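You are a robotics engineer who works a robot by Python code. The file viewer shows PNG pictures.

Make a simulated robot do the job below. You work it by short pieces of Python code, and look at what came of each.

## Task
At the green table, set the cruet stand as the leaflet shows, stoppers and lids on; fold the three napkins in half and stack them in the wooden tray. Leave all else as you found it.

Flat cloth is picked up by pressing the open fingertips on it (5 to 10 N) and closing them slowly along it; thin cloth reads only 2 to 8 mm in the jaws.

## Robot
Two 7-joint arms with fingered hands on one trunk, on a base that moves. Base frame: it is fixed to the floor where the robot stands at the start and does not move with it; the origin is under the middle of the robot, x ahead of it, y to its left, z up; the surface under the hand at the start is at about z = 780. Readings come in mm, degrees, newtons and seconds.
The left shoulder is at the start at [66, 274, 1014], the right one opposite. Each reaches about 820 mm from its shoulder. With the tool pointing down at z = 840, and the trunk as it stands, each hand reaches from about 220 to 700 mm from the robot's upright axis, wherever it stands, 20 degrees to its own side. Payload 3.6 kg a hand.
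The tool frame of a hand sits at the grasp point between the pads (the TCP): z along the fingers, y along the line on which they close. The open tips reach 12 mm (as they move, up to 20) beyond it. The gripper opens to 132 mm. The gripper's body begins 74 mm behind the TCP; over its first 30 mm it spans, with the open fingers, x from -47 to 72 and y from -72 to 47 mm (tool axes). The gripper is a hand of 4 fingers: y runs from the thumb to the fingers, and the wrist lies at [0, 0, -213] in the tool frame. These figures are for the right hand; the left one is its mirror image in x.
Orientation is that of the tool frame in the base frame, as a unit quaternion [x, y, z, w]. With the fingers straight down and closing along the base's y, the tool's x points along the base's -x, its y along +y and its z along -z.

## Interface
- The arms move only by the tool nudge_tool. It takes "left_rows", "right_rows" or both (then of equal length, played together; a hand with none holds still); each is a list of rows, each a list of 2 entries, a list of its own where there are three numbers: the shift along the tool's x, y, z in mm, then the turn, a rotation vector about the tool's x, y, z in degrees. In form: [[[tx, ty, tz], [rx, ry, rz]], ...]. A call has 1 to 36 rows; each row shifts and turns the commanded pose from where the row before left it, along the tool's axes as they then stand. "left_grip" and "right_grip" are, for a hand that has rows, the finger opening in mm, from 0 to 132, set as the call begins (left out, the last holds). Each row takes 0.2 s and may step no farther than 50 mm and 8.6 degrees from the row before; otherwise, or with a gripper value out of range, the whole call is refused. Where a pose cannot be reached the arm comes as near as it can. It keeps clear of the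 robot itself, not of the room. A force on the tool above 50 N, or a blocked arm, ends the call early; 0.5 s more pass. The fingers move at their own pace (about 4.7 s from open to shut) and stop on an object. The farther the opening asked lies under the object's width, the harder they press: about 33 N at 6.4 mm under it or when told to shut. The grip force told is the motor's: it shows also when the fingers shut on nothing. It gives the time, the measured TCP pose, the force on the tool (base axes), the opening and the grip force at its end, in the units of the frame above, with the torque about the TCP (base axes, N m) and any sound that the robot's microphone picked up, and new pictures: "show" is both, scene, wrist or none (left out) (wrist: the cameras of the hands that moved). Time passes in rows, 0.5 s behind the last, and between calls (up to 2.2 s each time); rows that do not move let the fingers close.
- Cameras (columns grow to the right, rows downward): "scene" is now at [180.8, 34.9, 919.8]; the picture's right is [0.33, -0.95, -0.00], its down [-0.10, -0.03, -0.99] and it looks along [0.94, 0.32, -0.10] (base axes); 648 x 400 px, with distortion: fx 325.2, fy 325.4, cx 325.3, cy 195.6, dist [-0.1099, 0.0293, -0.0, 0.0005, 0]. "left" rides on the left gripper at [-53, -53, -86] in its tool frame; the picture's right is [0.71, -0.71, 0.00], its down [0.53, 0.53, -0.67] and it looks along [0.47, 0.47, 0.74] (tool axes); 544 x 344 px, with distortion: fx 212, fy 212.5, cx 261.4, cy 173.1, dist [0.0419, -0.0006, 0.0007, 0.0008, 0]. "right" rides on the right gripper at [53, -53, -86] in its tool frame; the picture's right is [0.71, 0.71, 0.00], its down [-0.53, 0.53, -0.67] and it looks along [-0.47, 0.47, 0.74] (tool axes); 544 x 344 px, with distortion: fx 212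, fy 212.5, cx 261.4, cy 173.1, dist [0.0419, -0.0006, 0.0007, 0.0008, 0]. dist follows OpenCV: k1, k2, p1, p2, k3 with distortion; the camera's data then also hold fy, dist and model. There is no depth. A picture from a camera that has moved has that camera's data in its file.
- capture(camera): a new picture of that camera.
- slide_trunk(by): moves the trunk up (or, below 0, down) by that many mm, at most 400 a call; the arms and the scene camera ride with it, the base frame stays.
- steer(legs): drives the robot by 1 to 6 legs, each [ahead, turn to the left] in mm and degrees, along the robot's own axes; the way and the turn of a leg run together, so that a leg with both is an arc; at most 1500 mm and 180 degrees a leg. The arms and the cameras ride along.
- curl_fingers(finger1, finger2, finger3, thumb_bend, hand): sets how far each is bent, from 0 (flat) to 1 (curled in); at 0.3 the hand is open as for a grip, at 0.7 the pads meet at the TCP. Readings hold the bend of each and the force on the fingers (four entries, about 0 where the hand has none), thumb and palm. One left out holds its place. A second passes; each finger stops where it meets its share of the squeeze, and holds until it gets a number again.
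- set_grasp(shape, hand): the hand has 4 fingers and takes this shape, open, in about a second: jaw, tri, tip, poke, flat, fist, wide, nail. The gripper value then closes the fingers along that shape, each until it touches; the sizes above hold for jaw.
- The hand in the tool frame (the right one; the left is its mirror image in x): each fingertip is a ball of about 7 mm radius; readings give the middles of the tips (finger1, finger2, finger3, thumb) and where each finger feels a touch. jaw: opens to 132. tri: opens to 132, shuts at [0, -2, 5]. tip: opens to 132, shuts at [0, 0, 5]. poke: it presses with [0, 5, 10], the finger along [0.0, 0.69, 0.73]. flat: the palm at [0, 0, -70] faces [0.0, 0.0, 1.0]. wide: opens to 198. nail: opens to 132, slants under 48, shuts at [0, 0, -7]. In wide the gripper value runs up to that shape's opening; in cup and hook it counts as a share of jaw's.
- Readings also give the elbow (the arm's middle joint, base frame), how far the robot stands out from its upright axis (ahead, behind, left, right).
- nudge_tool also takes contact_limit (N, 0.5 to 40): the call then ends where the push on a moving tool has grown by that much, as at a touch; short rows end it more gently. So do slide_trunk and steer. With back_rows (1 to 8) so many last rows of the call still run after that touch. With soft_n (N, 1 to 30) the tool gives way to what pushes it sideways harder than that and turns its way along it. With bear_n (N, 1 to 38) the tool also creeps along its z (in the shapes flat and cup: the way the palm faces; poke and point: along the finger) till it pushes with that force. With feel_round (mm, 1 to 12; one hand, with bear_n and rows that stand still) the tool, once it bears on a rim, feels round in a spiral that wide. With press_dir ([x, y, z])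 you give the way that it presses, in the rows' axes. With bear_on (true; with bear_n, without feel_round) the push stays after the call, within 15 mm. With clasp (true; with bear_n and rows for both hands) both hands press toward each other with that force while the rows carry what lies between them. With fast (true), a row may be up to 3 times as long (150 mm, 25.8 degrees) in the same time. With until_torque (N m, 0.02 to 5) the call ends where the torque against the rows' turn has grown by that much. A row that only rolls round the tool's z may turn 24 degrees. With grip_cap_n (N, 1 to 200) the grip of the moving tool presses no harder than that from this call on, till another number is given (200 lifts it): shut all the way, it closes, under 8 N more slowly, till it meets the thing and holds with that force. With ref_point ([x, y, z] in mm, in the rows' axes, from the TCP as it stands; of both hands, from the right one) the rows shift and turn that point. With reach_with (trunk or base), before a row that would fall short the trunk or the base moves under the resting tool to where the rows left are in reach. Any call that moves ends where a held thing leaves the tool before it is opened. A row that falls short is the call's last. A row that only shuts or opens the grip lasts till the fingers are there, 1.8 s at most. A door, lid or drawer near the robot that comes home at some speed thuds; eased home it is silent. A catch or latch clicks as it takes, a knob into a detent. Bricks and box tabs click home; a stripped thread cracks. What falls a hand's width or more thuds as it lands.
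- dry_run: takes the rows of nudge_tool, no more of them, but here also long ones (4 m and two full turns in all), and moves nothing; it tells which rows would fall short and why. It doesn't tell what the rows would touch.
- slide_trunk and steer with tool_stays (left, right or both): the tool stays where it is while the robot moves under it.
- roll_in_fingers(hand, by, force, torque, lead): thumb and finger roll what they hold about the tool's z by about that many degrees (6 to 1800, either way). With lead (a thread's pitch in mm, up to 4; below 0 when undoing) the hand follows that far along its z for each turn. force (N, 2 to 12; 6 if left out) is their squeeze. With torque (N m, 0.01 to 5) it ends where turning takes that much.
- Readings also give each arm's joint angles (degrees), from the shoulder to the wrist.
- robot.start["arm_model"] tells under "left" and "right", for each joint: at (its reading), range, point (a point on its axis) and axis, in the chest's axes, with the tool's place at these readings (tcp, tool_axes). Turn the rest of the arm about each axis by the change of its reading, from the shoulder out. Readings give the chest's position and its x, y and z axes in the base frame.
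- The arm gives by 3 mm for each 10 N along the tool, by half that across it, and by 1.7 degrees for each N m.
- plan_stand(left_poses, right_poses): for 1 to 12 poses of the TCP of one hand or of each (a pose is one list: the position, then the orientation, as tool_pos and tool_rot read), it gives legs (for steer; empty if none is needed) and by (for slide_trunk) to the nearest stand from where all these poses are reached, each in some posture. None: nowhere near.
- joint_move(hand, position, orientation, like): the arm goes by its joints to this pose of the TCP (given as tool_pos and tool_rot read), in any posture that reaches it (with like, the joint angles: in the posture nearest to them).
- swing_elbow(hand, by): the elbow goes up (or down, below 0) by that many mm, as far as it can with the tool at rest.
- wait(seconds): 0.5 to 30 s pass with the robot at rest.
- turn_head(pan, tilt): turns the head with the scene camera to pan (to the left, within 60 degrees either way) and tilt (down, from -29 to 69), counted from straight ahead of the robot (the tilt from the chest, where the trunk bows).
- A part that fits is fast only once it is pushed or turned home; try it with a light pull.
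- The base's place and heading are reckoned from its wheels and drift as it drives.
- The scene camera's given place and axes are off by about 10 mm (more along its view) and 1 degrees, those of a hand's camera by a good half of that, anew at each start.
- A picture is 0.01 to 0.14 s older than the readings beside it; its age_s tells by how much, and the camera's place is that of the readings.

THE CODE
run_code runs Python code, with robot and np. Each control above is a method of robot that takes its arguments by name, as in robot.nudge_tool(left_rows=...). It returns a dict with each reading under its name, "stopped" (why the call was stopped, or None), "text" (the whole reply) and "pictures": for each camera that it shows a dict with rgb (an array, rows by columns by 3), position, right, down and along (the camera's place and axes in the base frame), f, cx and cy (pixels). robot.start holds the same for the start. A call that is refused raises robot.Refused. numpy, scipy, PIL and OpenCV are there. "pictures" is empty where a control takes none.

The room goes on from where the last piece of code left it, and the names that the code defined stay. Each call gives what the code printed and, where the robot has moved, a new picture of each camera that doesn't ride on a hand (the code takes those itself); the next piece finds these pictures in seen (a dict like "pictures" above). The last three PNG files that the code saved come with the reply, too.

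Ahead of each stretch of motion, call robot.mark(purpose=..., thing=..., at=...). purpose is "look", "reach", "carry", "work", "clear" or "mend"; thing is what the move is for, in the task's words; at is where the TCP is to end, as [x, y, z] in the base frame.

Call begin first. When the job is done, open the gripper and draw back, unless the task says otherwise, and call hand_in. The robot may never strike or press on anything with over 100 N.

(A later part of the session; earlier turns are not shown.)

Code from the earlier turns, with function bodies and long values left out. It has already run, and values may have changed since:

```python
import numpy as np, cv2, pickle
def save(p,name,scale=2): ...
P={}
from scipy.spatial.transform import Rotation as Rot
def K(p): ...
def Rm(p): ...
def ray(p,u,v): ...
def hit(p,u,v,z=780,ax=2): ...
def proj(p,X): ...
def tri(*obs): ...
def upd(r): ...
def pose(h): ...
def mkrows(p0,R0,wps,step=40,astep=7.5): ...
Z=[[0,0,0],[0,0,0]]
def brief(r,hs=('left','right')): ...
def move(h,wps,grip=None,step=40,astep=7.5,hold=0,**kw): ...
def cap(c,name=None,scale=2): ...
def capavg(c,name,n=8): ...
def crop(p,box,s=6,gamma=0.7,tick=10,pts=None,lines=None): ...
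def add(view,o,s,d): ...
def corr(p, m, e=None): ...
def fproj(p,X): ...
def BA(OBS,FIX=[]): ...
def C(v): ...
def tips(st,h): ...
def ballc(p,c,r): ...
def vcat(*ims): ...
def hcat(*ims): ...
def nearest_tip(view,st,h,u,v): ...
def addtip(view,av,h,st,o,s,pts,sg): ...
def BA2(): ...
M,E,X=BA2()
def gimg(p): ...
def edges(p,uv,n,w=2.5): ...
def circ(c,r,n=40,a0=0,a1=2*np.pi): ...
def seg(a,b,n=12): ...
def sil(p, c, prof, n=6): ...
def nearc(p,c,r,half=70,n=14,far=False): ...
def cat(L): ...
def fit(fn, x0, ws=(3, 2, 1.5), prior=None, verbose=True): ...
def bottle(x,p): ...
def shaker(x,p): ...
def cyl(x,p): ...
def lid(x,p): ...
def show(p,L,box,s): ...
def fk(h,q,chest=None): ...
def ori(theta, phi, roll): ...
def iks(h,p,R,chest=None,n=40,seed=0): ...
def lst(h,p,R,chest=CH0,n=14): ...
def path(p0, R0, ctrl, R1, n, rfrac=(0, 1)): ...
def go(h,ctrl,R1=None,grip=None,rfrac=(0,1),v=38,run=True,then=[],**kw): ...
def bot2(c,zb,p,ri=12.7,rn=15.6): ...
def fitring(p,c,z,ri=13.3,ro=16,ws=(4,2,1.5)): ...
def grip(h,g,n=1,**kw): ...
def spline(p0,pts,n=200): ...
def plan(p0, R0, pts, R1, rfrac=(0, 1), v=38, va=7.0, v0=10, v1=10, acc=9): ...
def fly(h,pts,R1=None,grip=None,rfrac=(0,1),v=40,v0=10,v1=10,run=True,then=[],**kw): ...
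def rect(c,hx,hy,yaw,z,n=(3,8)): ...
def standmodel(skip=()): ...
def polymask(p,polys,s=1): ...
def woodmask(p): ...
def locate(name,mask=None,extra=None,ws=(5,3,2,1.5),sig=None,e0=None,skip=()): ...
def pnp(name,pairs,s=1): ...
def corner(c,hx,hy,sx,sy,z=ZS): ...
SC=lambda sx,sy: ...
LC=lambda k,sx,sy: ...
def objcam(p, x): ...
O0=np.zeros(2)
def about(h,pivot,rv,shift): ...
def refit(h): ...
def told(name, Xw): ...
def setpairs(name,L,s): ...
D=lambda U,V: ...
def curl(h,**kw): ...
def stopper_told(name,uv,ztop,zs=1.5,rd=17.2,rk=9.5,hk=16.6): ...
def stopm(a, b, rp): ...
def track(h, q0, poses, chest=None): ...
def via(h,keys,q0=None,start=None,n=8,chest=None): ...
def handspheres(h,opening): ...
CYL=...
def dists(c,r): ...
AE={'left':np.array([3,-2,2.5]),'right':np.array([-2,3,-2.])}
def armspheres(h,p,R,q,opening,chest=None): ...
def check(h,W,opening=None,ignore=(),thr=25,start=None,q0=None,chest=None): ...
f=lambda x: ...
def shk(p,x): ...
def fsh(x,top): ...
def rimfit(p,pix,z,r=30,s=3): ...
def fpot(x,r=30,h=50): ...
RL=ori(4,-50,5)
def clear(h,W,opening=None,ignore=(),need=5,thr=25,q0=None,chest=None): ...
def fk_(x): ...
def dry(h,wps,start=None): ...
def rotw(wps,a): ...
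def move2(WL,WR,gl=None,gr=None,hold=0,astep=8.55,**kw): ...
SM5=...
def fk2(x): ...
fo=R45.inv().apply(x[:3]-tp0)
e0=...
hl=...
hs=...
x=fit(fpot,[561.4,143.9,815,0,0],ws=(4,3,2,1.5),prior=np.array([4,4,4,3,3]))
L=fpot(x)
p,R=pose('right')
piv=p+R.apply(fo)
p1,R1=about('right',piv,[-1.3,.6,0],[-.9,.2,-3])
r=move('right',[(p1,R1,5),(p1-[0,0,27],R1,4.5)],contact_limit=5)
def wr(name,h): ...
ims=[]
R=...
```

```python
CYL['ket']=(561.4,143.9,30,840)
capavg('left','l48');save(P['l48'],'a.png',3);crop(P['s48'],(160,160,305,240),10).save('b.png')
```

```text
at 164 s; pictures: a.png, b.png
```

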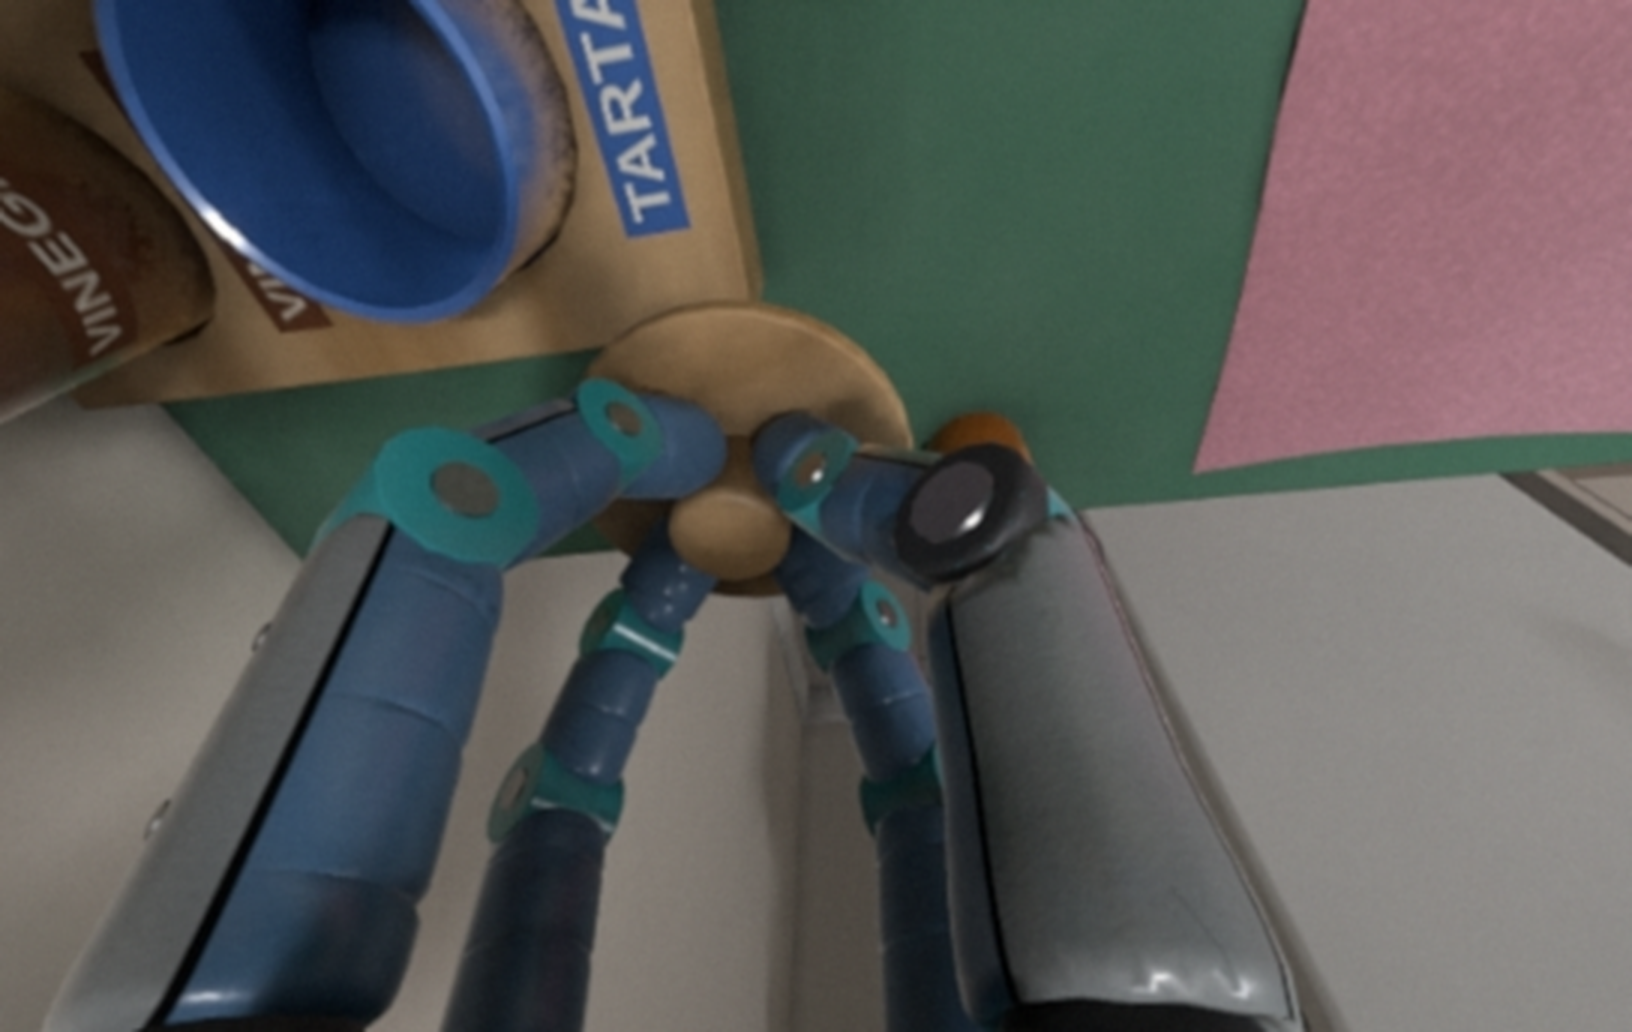

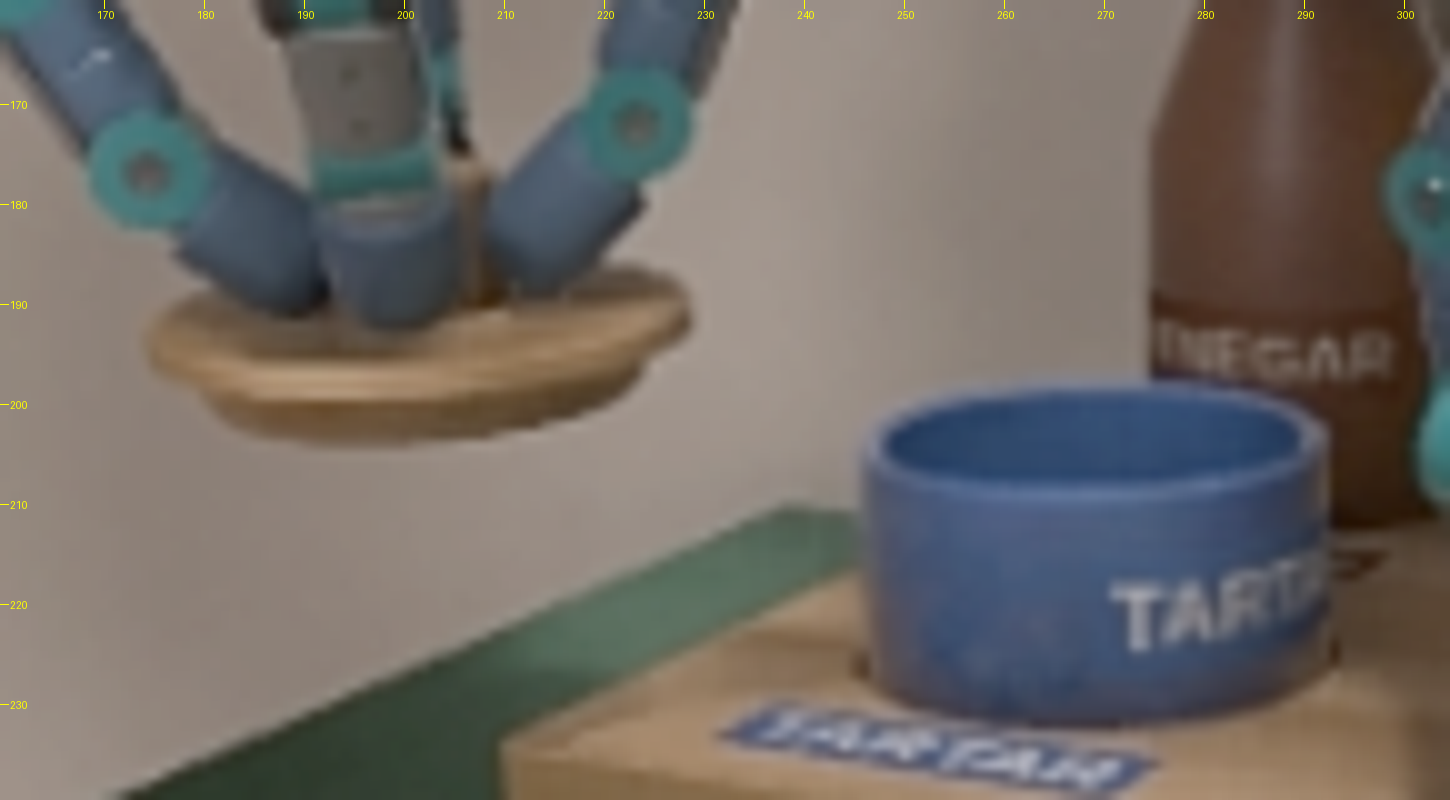

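```python
e0=setpairs('l48',[(LC('T',1,1),(627,238)),(LC('T',-1,1),(690,228)),(LC('V',-1,1),(332,324)),(LC('V',1,1),(279,332)),(SC(1,1),(80,406))],3)
hl=locate('l48',polymask(P['l48'],[[(0,90),(100,90),(100,0),(540,0),(570,200),(470,320),(330,310),(215,240),(215,330),(0,420)],[(580,350),(700,295),(900,330),(1100,1032),(300,1032),(370,430)]],3),e0=e0,ws=(3,2,1.5));hl.pop('mask')
hs=locate('s48',polymask(P['s48'],SM5+[[(900,400),(1180,400),(1100,725),(930,725)]],3),e0=E['s46'],ws=(2,1.5),sig=np.array([2,2,.7,.15,.15,.3]),skip=('hV',));hs.pop('mask')
def flid(x):
    a,b=objcam(hl,x),objcam(hs,x);rp,hp=(x[5],x[6]) if len(x)>5 else PLUG
    return [(a,*cat([nearc(a,[0,0,-4],32,50,24),nearc(a,[0,0,17],9.4,80,12,far=True),nearc(a,[0,0,0],32,8,4,far=True)])),(b,*cat(sil(b,O0,[(-3,32,-1,32)],3)+sil(b,O0,[(-7,rp,-6,rp)],1)+[nearc(b,[0,0,-hp],rp,70,20),nearc(b,[0,0,-4],32,45,12)]))]
p,R=pose('left');c0=p+E['l48'][:3]+[-1,3,-15]
x=fit(flid,[*c0,-2,0,26.3,10],ws=(6,4,3,2,1.5),prior=np.array([4,4,3,4,4,1,1]))
L=flid(x)
def frim(x):
    a,b=objcam(hl,np.r_[x,0,0]),objcam(hs,np.r_[x,0,0])
    return [(a,*cat([nearc(a,[0,0,0],27,170,40)])),(b,*cat(sil(b,O0,[(-22,30,-4,30)],8)+[nearc(b,[0,0,0],27,170,30)]))]
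xr=fit(frim,[562,241.8,839.5],ws=(3,2,1.5),prior=np.array([2,2,2]));L2=frim(xr)
hcat(show(L[0][0],[L[0][1]],(185,85,315,210),5),show(L[1][0],[L[1][1]],(165,165,240,215),10)).save('a.png')
hcat(show(L2[0][0],[L2[0][1]],(20,0,200,120),4),show(L2[1][0],[L2[1][1]],(235,190,305,240),10)).save('b.png')
```

```text
pnp [ 2.77 -0.74  3.55  0.06 -0.4   0.44] [ 0.86 -0.44 -0.84  0.09 -0.61  0.32  0.58 -0.63 -0.06  0.83]
fit [ 2.32 -0.71  3.4   0.22 -0.39  0.04] n 66 med 0.13
fit [ 0.31  1.14 -0.84  0.   -0.08 -0.  ] n 233 med 0.22
fit [501.38 301.04 863.85  -0.73   0.07  22.97  11.22] n 85 med 0.15
fit [562.27 241.66 840.11] n 65 med 0.21
at 164 s; pictures: a.png, b.png
```

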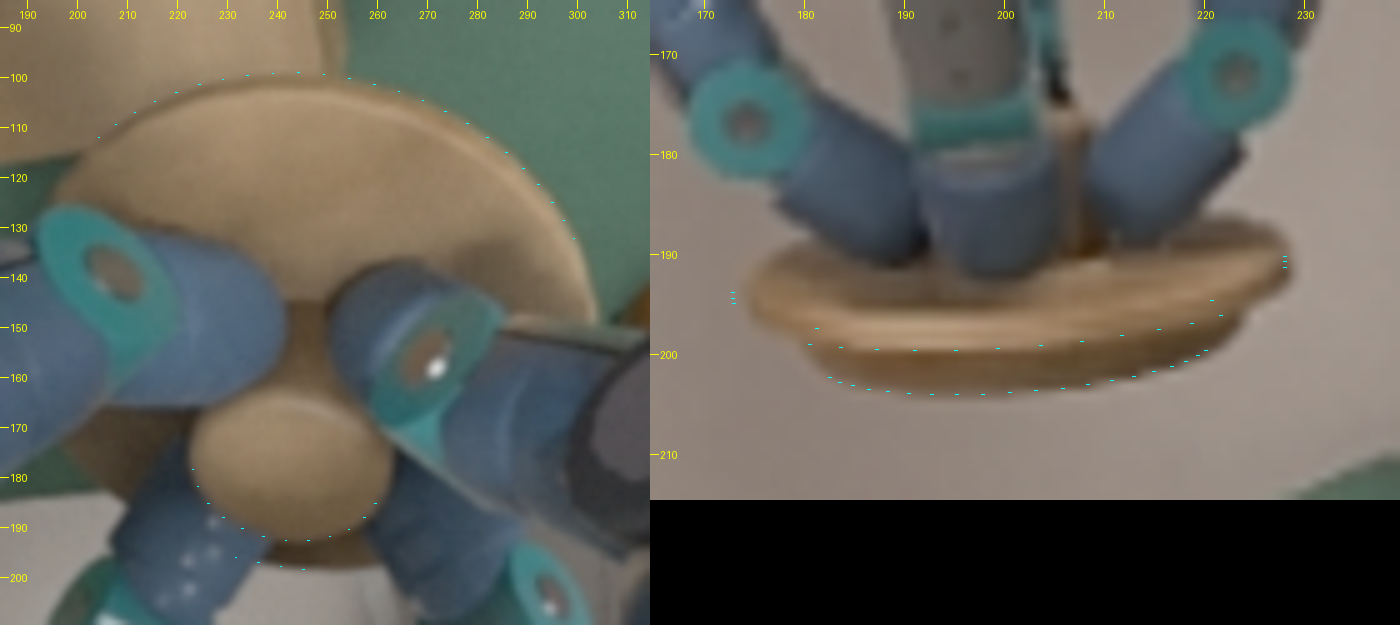

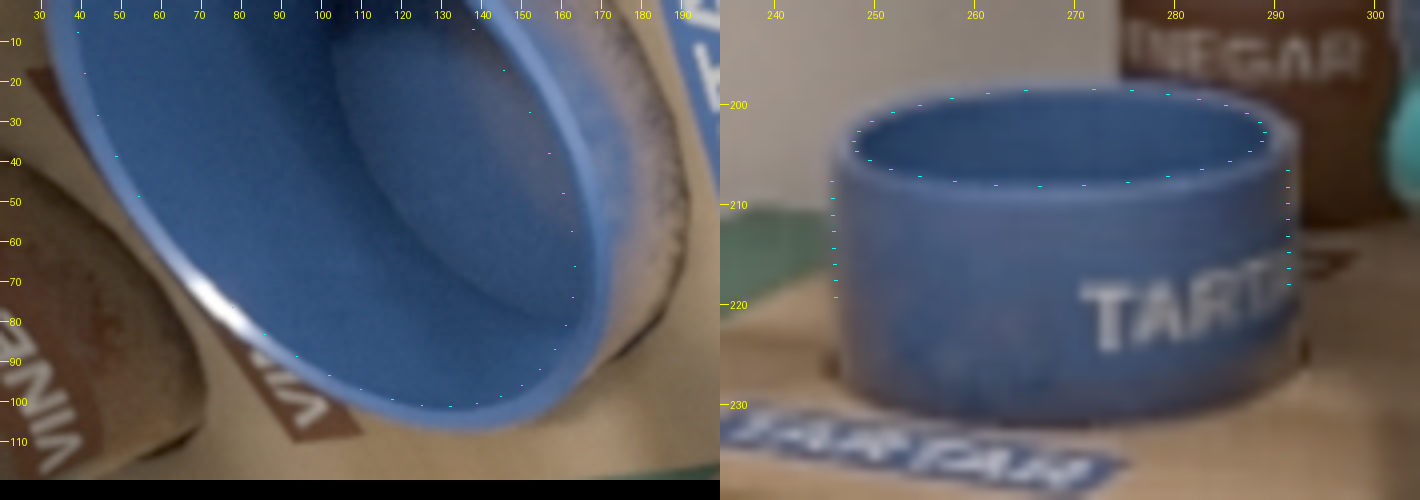

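```python
PLUG=(24.,11.)
pr,Rr=pose('right');d=np.array([-np.cos(.44),-np.sin(.44),0])
W1=[(pr,Rr),(pr+[0,0,1],Rr),(pr+[0,0,3],Rr),(pr+[0,0,10]+d*1.5,Rr),(pr+[0,0,20]+d*6,Rr),(pr+[0,0,26]+d*24,Rr),(pr+[0,0,27]+d*48+[0,-12,0],Rr)]
q=clear('right',W1,76,ignore=('stand',),need=1,thr=15)
R2=ori(13,15,-45);t2=np.array([559,-335.5,792+11.5])-R2.apply([0,0,5])
WR=plan(W1[-1][0],Rr,[[505,20,864],[515,-180,862],[545,-305,856],t2+[0,0,36]],R2,v0=25)
clear('right',WR,60,need=6,q0=q)
pl,Rl=pose('left');hv=pl+[60.2,-58.7,-9.8]
WL=plan(pl,Rl,[pl+[35,-34,-2],hv],RL,v=14,v0=6,v1=5)
clear('left',WL,need=4)
robot.mark(purpose='clear',thing='ketchup pot',at=list(W1[-1][0]))
r=move('right',W1,grip=76)
robot.mark(purpose='carry',thing='lid',at=list(hv))
r=move2([(pl,Rl)]*4+WL,WR,gr=32)
capavg('left','l49');capavg('scene','s49');capavg('right','r49');save(P['l49'],'a.png',3);crop(P['s49'],(230,160,380,250),9).save('b.png');save(P['r49'],'c.png',2)
```

```text
7 rows; ikerr 0.0 q [ 91.  16. -59.  73.  70. -95. -80.] {'ket': (5.6, 'finger', 0), 'shelf': (6.9, 'wrist', 5)}
14 rows; ikerr 0.0 q [  55.   81.  -41.  104.   84.  -84. -105.] {'shelf': (10.5, 'wrist', 0), 'ket': (19.6, 'finger', 0)}
7 rows; ikerr 0.0 q [  90.   38.  -66.   66.  -91.   92. -108.] {'tar': (15.3, 'finger', 6)}
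t 166.3 stopped None
right [519.9, 106.5, 865.6] [-0.571, 0.813, -0.031, 0.111] F [0.0, -0.2, -0.1] T [0.02, -0.01, 0.01] open 75.5 g 0.0 ff [0.0, 0.1, 0.0, 0.1, 0.1, 0.0] q [91.2, 16.4, -58.8, 73.5, 69.5, -95.9, -79.3] elb [409.1, -186.0, 1018.9]
["right joints allow a turn about the tool's z of: [260.0, -90.0]"]
t 169.6 stopped None
left [557.1, 242.2, 865.1] [0.461, 0.887, -0.012, 0.033] F [0.3, -0.1, 0.0] T [0.02, 0.05, 0.0] open 10.9 g 9.3 ff [9.0, 9.5, 5.6, 0.0, 9.1, 0.0] q [90.4, 38.5, -65.6, 67.1, -90.7, 92.5, -107.6] elb [300.0, 403.1, 1047.1]
right [557.3, -335.2, 842.8] [-0.498, 0.86, -0.025, 0.109] F [0.1, 0.4, -0.1] T [-0.07, 0.01, 0.0] open 31.9 g 0.0 ff [0.0, 0.0, 0.0, 0.0, 0.0, 0.0] q [53.9, 80.9, -39.6, 104.2, 84.4, -84.4, -105.3] elb [287.2, -531.0, 1023.0]
["left joints allow a turn about the tool's z of: [60.0, -280.0]", "right joints allow a turn about the tool's z of: [280.0, -60.0]"]
at 170 s; pictures: scene, a.png, b.png, c.png
```

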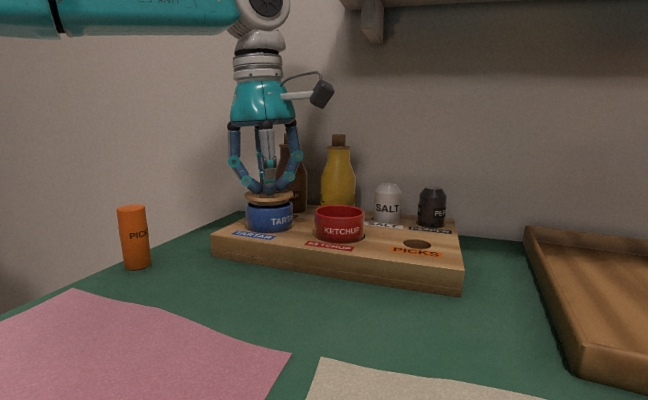

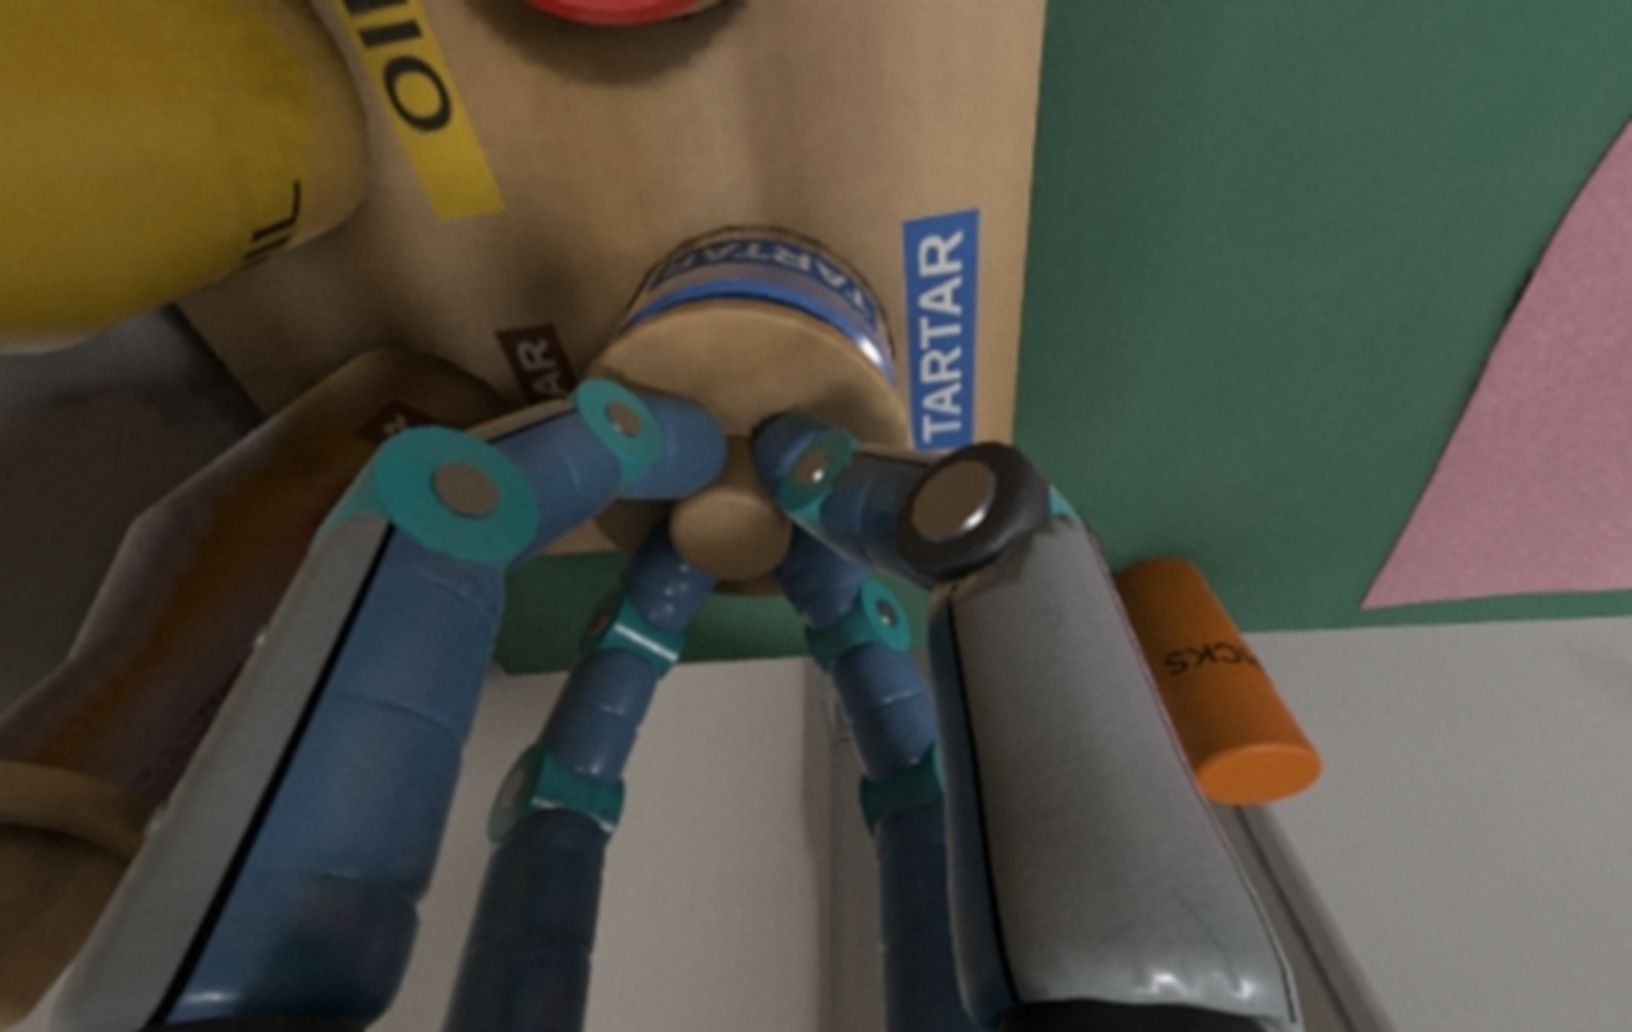

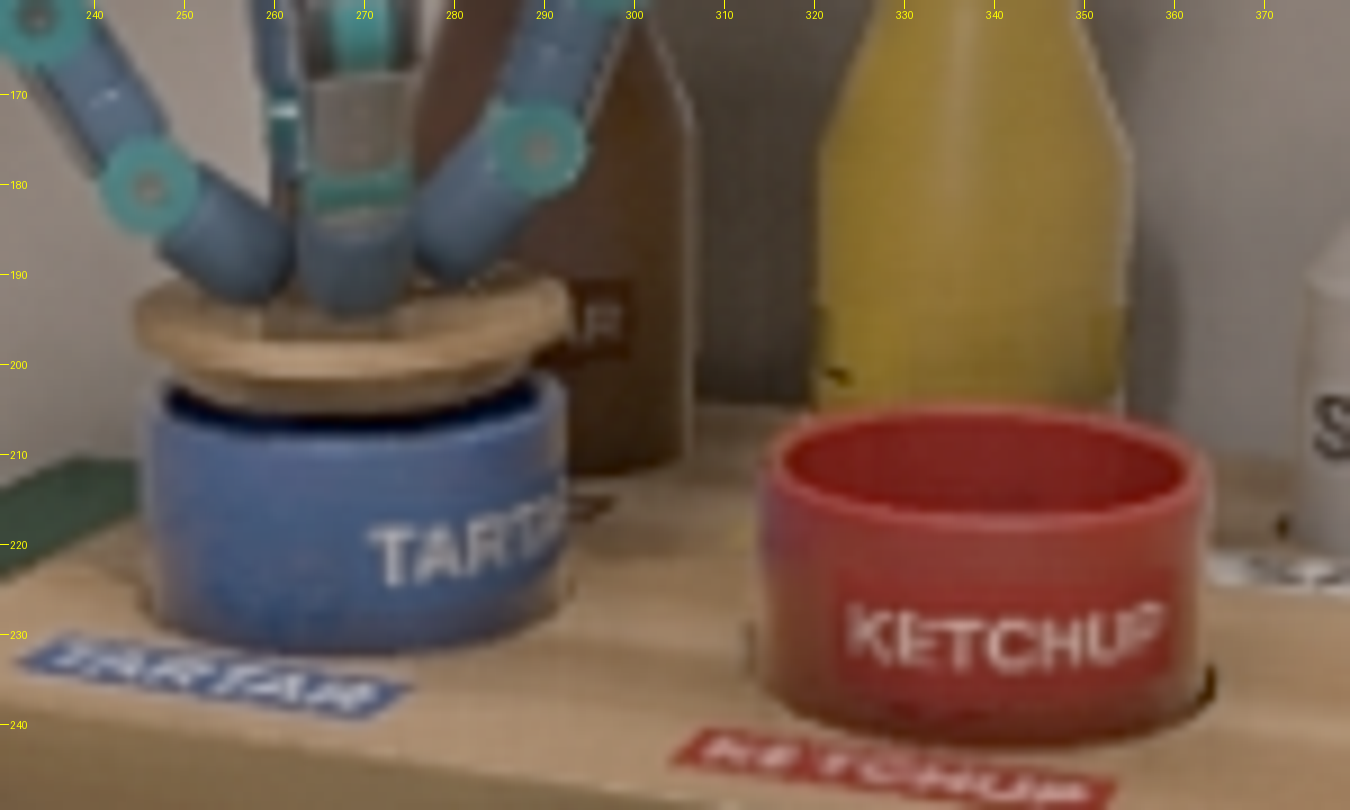

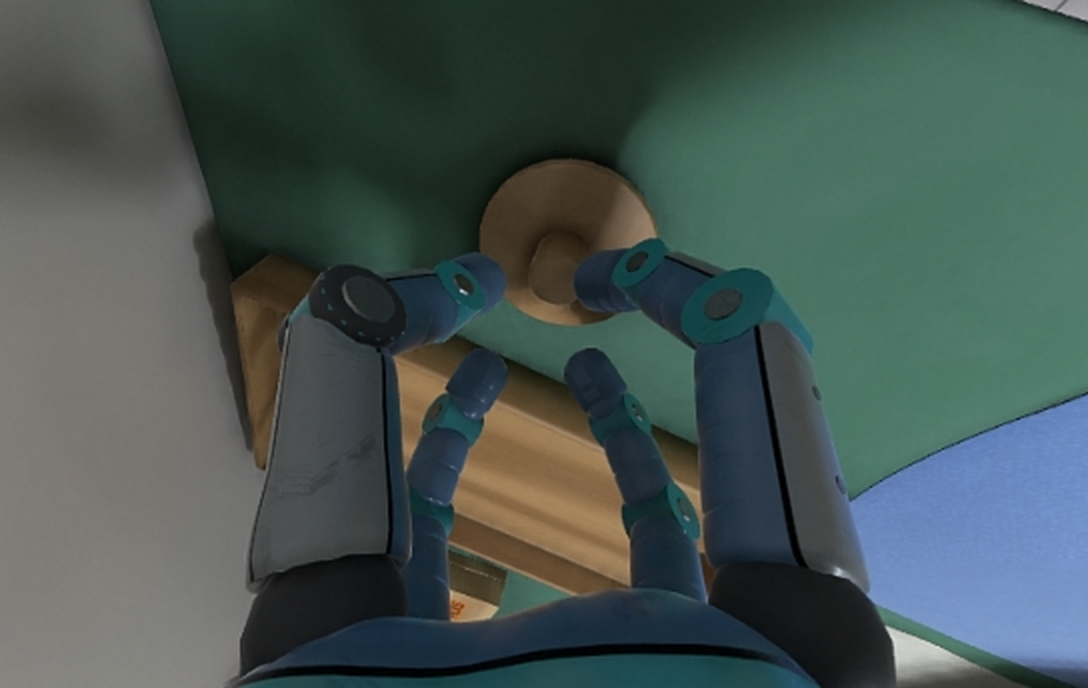

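```python
e0=setpairs('l49',[(LC('T',1,-1),(903,221)),(LC('T',-1,-1),(979,208)),(LC('O',1,1),(443,220)),(LC('O',-1,1),(505,209)),(LC('V',1,-1),(498,330)),(LC('V',-1,-1),(552,324))],3)
hl=locate('l49',polymask(P['l49'],[[(0,0),(330,0),(375,200),(180,300),(0,350)],[(0,720),(380,340),(490,390),(580,390),(640,235),(860,235),(915,450),(1030,450),(1300,1032),(0,1032)],[(500,0),(760,0),(700,60),(540,60)]],3),e0=e0,ws=(3,2,1.5));hl.pop('mask')
SM6=SM5+[[(938,600),(1098,600),(1098,715),(938,715)]]
hs=locate('s49',polymask(P['s49'],SM6,3),e0=E['s46'],ws=(2,1.5),sig=np.array([2,2,.7,.15,.15,.3]),skip=('hV',));hs.pop('mask')
x=fit(flid,[562,241.7,854,0,0],ws=(3,2,1.5),prior=np.array([4,4,3,3,3]));L=flid(x)
def frim2(x):
    a,b=objcam(hl,np.r_[x,0,0]),objcam(hs,np.r_[x,0,0])
    return [(a,*cat([nearc(a,[0,0,0],30,45,30)])),(b,*cat(sil(b,O0,[(-22,30,-4,30)],8)+[nearc(b,[0,0,0],27,70,20)]))]
xr=fit(frim2,[562,241.8,840],ws=(2,1.5),prior=np.array([2,2,1]));L2=frim2(xr)
hcat(show(hl,[L[0][1]+x[:3],L2[0][1]+xr],(185,65,315,210),5),show(hs,[L[1][1]+x[:3],L2[1][1]+xr],(235,180,305,240),10)).save('a.png')
y2,pt=stopper_told('r49',(277,139),809.5,zs=2,rd=32,rk=9.4,hk=17)
show(pt,[lid(np.r_[y2[:2],32,y2[2],9.4,y2[2]+17],pt)[0]],(225,65,345,175),7).save('b.png')
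```

```text
pnp [ 3.27 -0.76  3.76  0.05 -0.33  0.13] [ 1.36 -0.56 -0.99  0.    0.31  0.06  0.5   0.74 -1.33  0.33 -0.09 -0.53]
fit [ 4.02 -1.14  4.57  0.1   0.03  0.43] n 82 med 0.27
fit [ 0.41  0.67 -0.91  0.01 -0.08  0.07] n 252 med 0.19
fit [561.89 241.9  854.27  -1.14  -1.05] n 83 med 0.2
fit [562.24 242.46 840.3 ] n 62 med 0.17
fit [ 558.38 -335.88  794.2 ] n 50 med 0.27
at 170 s; pictures: a.png, b.png
```

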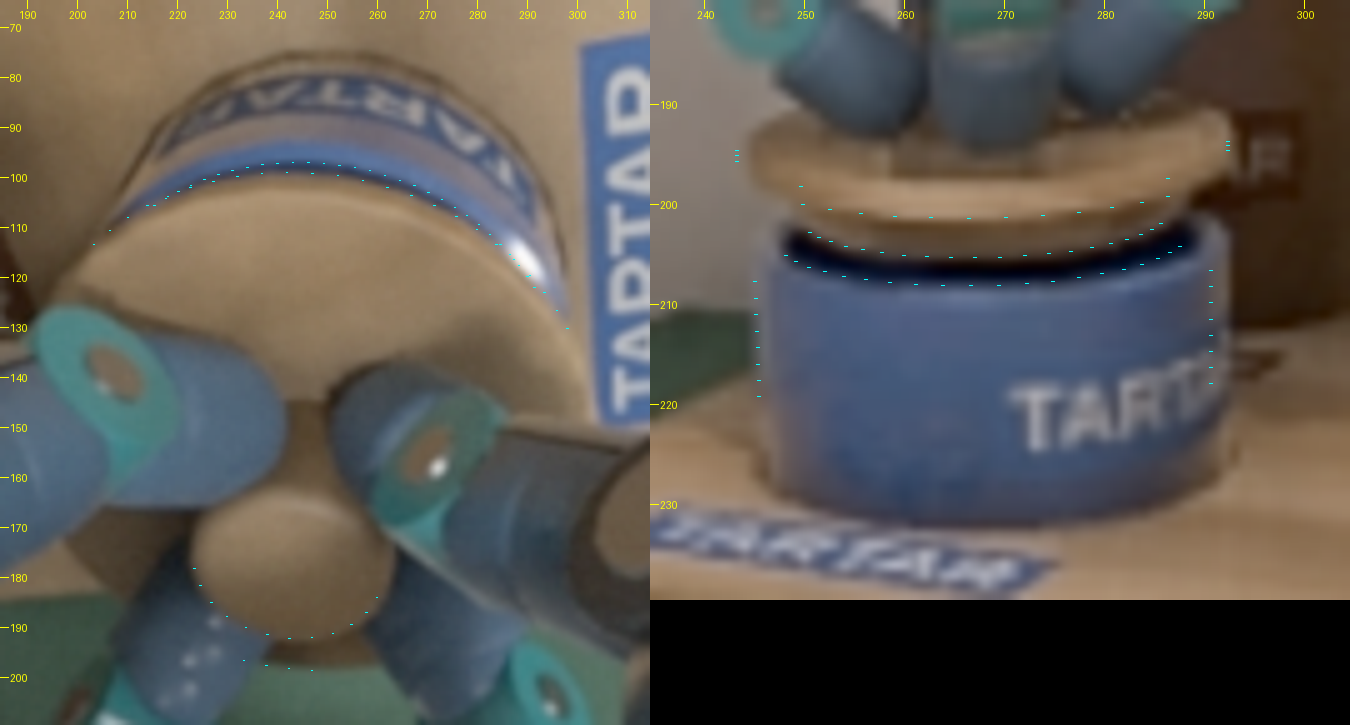

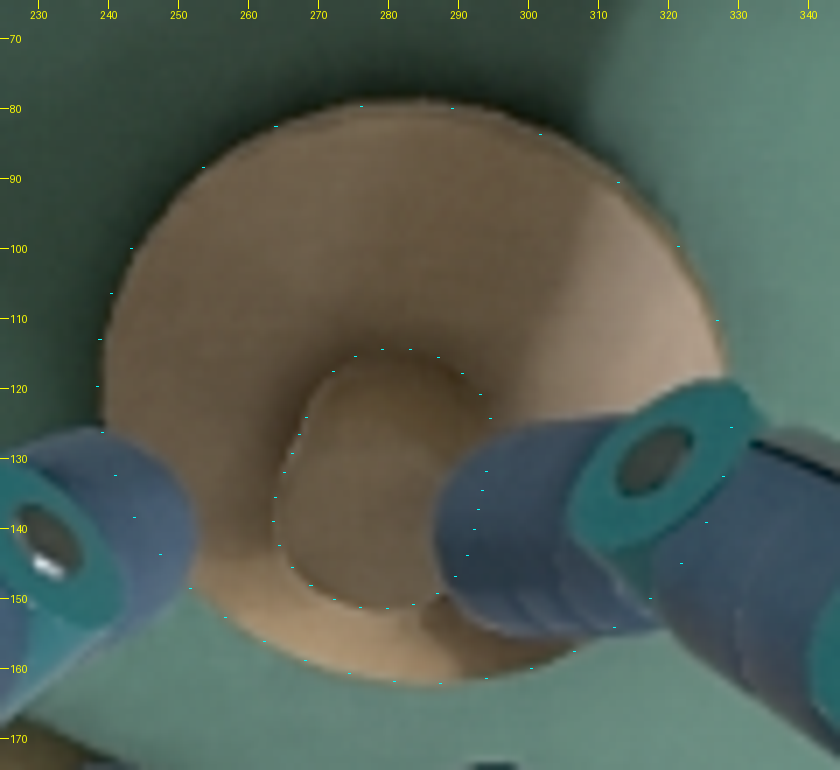

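```python
p,R=pose('left')
p1,R1=about('left',p+[0,0,-15],[.8,.6,0],[.2,0,-3])
robot.mark(purpose='work',thing='lid',at=list(p1-[0,0,8]))
r=move('left',[(p1,R1,4),(p1-[0,0,12],R1,2.5)],contact_limit=5)
print(p[2]-r['left_tool_pos'][2])
r=upd(robot.nudge_tool(left_rows=[Z]*5,bear_n=14));brief(r,['left'])
capavg('scene','s50',6);crop(P['s50'],(230,160,380,250),9).save('a.png')
```

```text
t 171.6 stopped stopped in row 6 (left hand): the force on the tool changed by as much as was asked; the commanded pose now lies on the row's line, as far along as the tool got
left [557.9, 241.3, 853.4] [0.461, 0.887, -0.009, 0.024] F [0.2, 0.5, 2.0] T [0.0, 0.05, 0.0] open 11.7 g 9.1 ff [9.6, 10.2, 6.4, 0.0, 8.7, 0.1] q [90.0, 37.4, -66.4, 65.7, -91.2, 92.4, -108.1] elb [303.1, 398.0, 1042.8]
["left joints allow a turn about the tool's z of: [60.0, -280.0]", "stopped in row 6 (left hand): the force on the tool changed by as much as was asked; the commanded pose now lies on the row's line, as far along as the tool got"]
11.700000000000045
t 173.1 stopped None
left [558.0, 241.2, 853.1] [0.462, 0.887, -0.01, 0.025] F [-2.0, 1.8, 14.0] T [-0.11, 0.15, -0.01] open 11.4 g 8.9 ff [9.6, 11.5, 5.7, 0.0, 19.3, 0.0] q [89.8, 37.3, -66.4, 65.5, -91.2, 92.1, -108.3] elb [303.0, 397.9, 1042.1]
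["left joints allow a turn about the tool's z of: [60.0, -280.0]"]
at 173 s; pictures: scene, a.png
```

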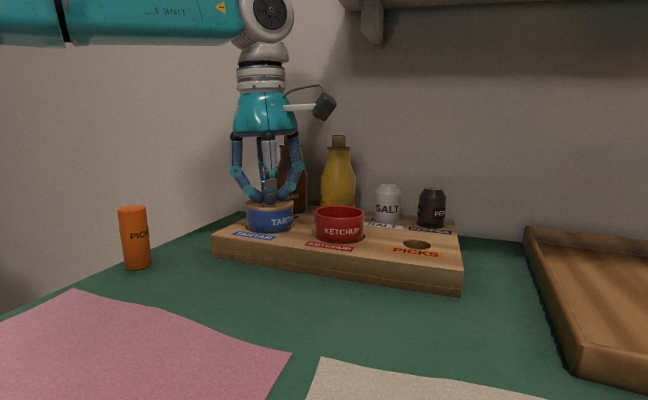

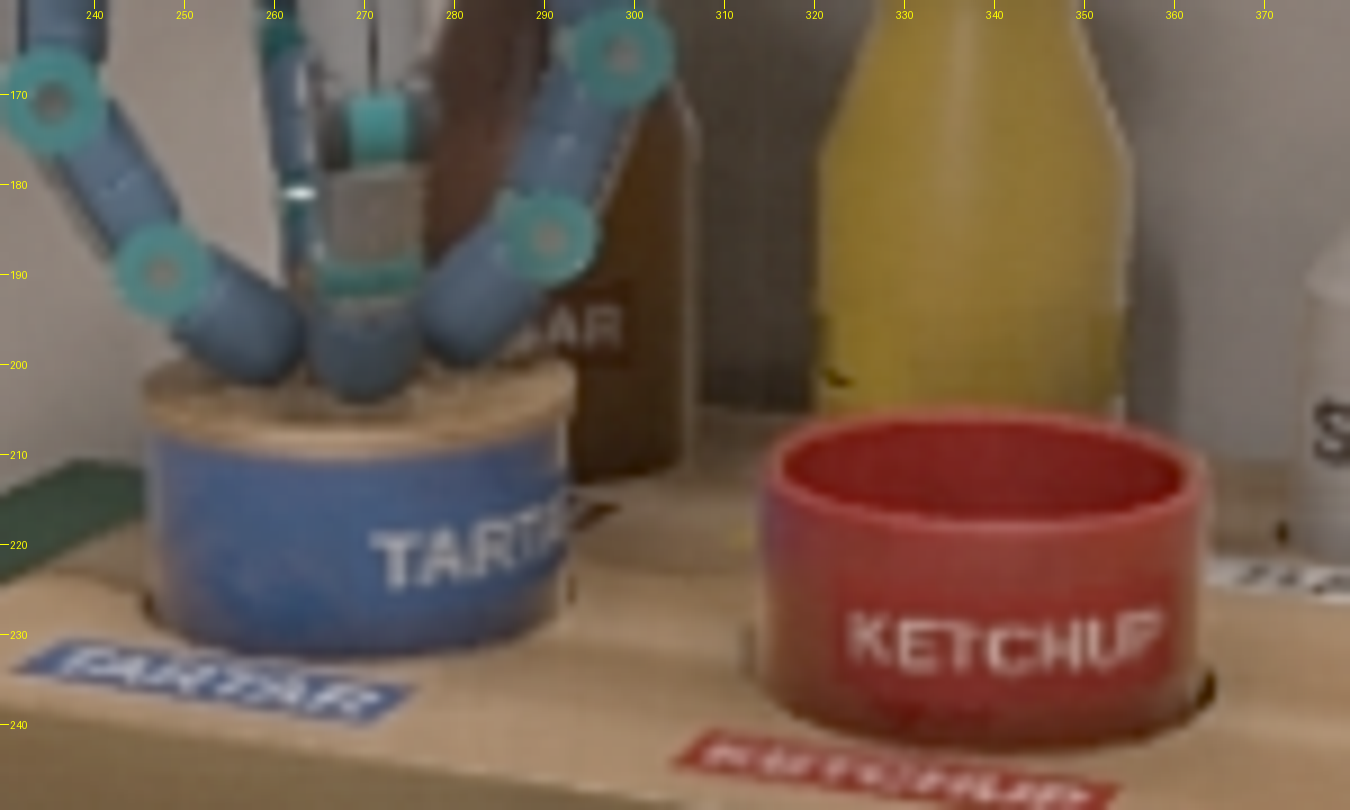

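```python
CYL['l1']=(562,241.8,32,844);CYL['l1k']=(562,241.8,9.5,861)
pl,Rl=pose('left');pr,Rr=pose('right')
RP=ori(20,10,45);tpk=np.array([441,358.3,776+42])-RP.apply([0,0,5])
t2=np.array([y2[0],y2[1],y2[2]+12])-R2.apply([0,0,5])
up=pl+[0,0,26]
WL=plan(up,Rl,[[520,285,890],[460,345,888],tpk+[-4,0,52]],RP,v0=15)
q=clear('left',[(pl+[0,0,5],Rl),(up,Rl)],36,ignore=('l1','l1k','tar'),need=5);clear('left',WL,56,ignore=('l1k',),need=5,q0=q)
dry('left',[(up,Rl),(tpk+[-4,0,52],RP),(tpk,RP),(tpk+[0,0,70],RP),([480,150,880],ori(20,-20,45)),([557,50,860],ori(20,-35,45)),([557,50,830],ori(20,-35,45))])
robot.mark(purpose='clear',thing='lid',at=list(up))
r=move('left',[(pl+[0,0,5],Rl,5)])
pl,Rl=pose('left')
r=move('left',[(pl,Rl),(pl+[0,0,2],Rl),(pl+[0,0,10],Rl),(pl+[0,0,24],Rl)],grip=36)
pl,Rl=pose('left');WL=plan(pl,Rl,[[520,285,890],[460,345,888],tpk+[-4,0,52]],RP,v0=15)
robot.mark(purpose='reach',thing='lid',at=list(t2))
r=move2(WL,[(t2+[0,0,22],R2,8),(t2+[0,0,8],R2,7),(t2,R2,4)],gl=56)
capavg('right','r51');capavg('left','l51');hcat(crop(P['r51'],(190,80,360,250),5),crop(P['l51'],(160,60,350,250),5)).save('a.png')
```

```text
2 rows; ikerr 0.0 q [  92.   37.  -66.   64.  -90.   94. -109.] {'shelf': (19.9, 'wrist', 1)}
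7 rows; ikerr 0.0 q [  77.   75.  -60.  118. -101.   82.  -73.] {'pik': (17.2, 'finger', 5)}
   every row is in reach | left fingertips at the last pose, as now bent (base frame): [[560.0, 36.0, 821.0], [573.0, 52.0, 821.0], [556.0, 62.0, 815.0], [548.0, 47.0, 814.0]]
t 173.8 stopped None
left [558.4, 241.3, 853.3] [0.462, 0.887, -0.011, 0.026] F [0.5, -0.3, 4.6] T [-0.04, 0.06, 0.01] open 11.2 g 8.6 ff [9.7, 10.4, 6.0, 0.0, 12.9, 0.1] q [89.9, 37.5, -66.4, 65.8, -91.1, 92.1, -108.2] elb [302.0, 399.0, 1042.0]
["left joints allow a turn about the tool's z of: [60.0, -280.0]"]
t 176.2 stopped None
left [557.9, 241.9, 874.9] [0.461, 0.887, -0.01, 0.025] F [0.4, 0.0, -0.1] T [0.0, 0.06, 0.0] open 37.8 g 0.1 ff [0.0, 0.0, 0.0, 0.0, 0.1, 0.0] q [91.8, 37.8, -65.7, 65.2, -90.1, 94.1, -108.3] elb [301.9, 397.0, 1053.9]
["left joints allow a turn about the tool's z of: [60.0, -280.0]"]
t 178.1 stopped None
left [435.2, 357.8, 875.4] [0.3, 0.938, 0.079, 0.154] F [1.5, 0.2, -0.5] T [-0.03, 0.19, 0.01] open 56.9 g 0.1 ff [0.0, 0.1, 0.0, 0.0, 0.1, 0.1] q [77.2, 75.3, -60.2, 118.3, -100.6, 82.4, -73.7] elb [158.9, 551.0, 1063.2]
right [557.6, -336.0, 812.2] [-0.497, 0.86, -0.026, 0.109] F [-0.3, -0.2, 2.8] T [-0.02, 0.07, 0.0] open 32.1 g 0.0 ff [1.9, 1.0, 0.1, 0.1, 0.1, 0.0] q [51.0, 79.6, -40.9, 104.1, 81.5, -81.2, -105.2] elb [285.9, -531.0, 1009.8]
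["left joints allow a turn about the tool's z of: [100.0, -250.0]", "right joints allow a turn about the tool's z of: [280.0, -60.0]"]
at 178 s; pictures: scene, a.png
```

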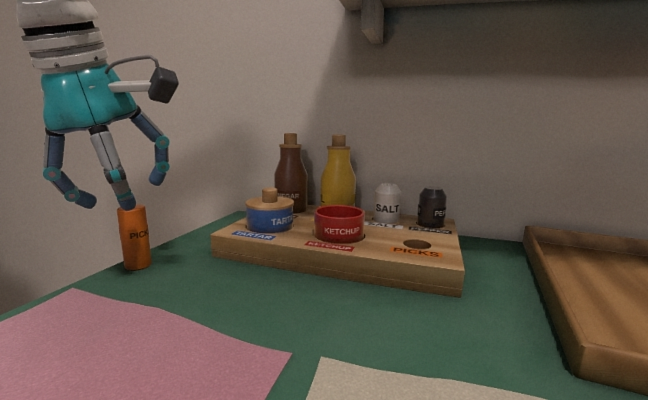

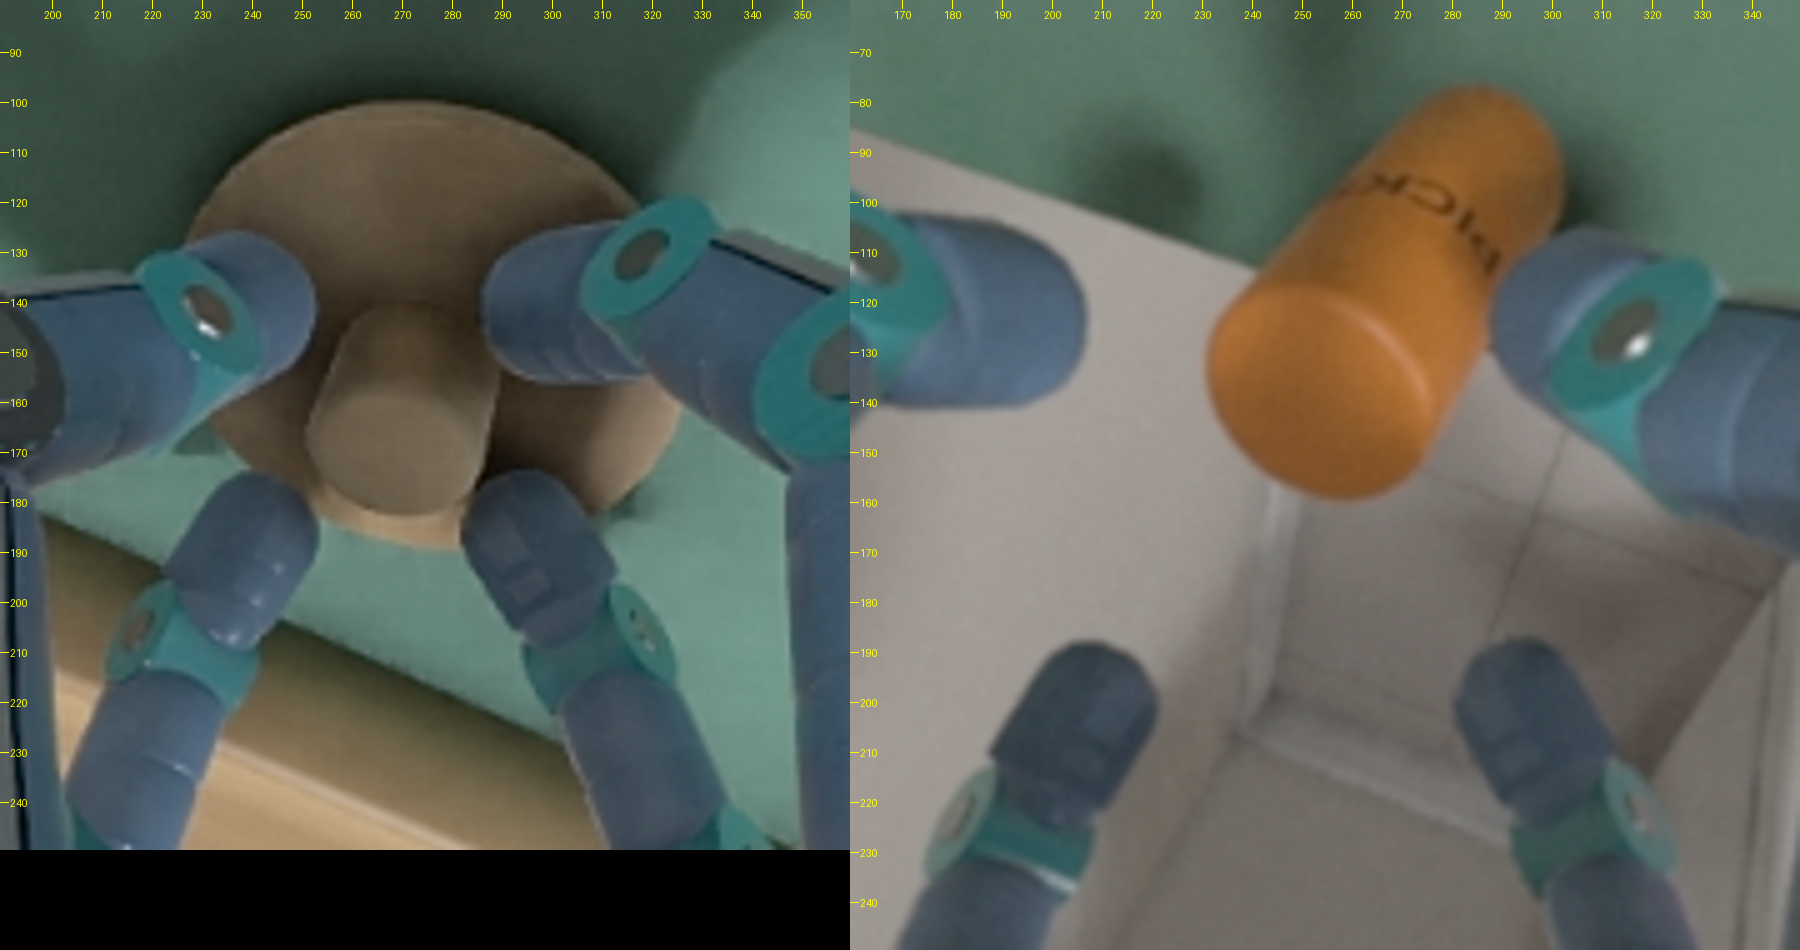

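```python
pt=corr(P['l51'],M['left']);gimg(pt);a=hit(pt,253,138,848)
def fpk(x):
    a=objcam(pt,np.r_[x,0,0]);return [(a,*cat([nearc(a,[0,0,72],14,95,24,far=True),nearc(a,[0,0,0],14,70,16)]+sil(a,O0,[(40,14,68,14)],8)))]
xp=fit(fpk,[a[0],a[1],776],ws=(3,2,1.5),prior=np.array([4,4,2]));Lk=fpk(xp);show(Lk[0][0],[Lk[0][1]],(215,65,320,170),7).save('a.png')
assert np.linalg.norm(xp[:2]-[441,358.3])<5
tpk=xp+[0,0,42]-RP.apply([0,0,5]);pr,Rr=pose('right')
robot.mark(purpose='reach',thing='picks',at=list(tpk))
r=move2([(tpk+[-2,0,36],RP,16),(tpk+[0,0,8],RP,14),(tpk,RP,8)],[(pr,Rr)],gr=0,grip_cap_n=9,hold=3)
print(r['right_fingertips'])
capavg('right','r52');capavg('left','l52');hcat(crop(P['r52'],(190,80,360,250),5),crop(P['l52'],(160,80,350,270),5)).save('b.png')
```

```text
fit [442.11 356.4  776.73] n 59 med 0.25
t 180.3 stopped None
left [440.5, 356.4, 822.6] [0.297, 0.939, 0.079, 0.153] F [1.3, 0.0, -0.6] T [0.01, 0.17, 0.01] open 56.9 g 0.0 ff [0.0, 0.0, 0.0, 0.1, 0.1, 0.1] q [72.1, 72.4, -63.2, 117.5, -107.6, 78.2, -71.8] elb [165.0, 549.0, 1036.9]
right [557.7, -336.0, 811.5] [-0.497, 0.86, -0.026, 0.109] F [0.3, -0.3, 0.4] T [0.01, 0.1, 0.02] open 15.8 g 8.4 ff [7.0, 7.6, 6.1, 0.1, 7.6, 0.0] q [50.9, 79.6, -40.9, 104.1, 81.5, -81.1, -105.2] elb [285.9, -531.0, 1009.8]
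["left joints allow a turn about the tool's z of: [100.0, -260.0]", "right joints allow a turn about the tool's z of: [280.0, -60.0]"]
[[14.9, -0.4, 5.1], [0.2, 13.7, 4.9], [-13.1, -0.6, 5.3], [-0.2, -14.5, 5.3]]
at 180 s; pictures: scene, a.png, b.png
```

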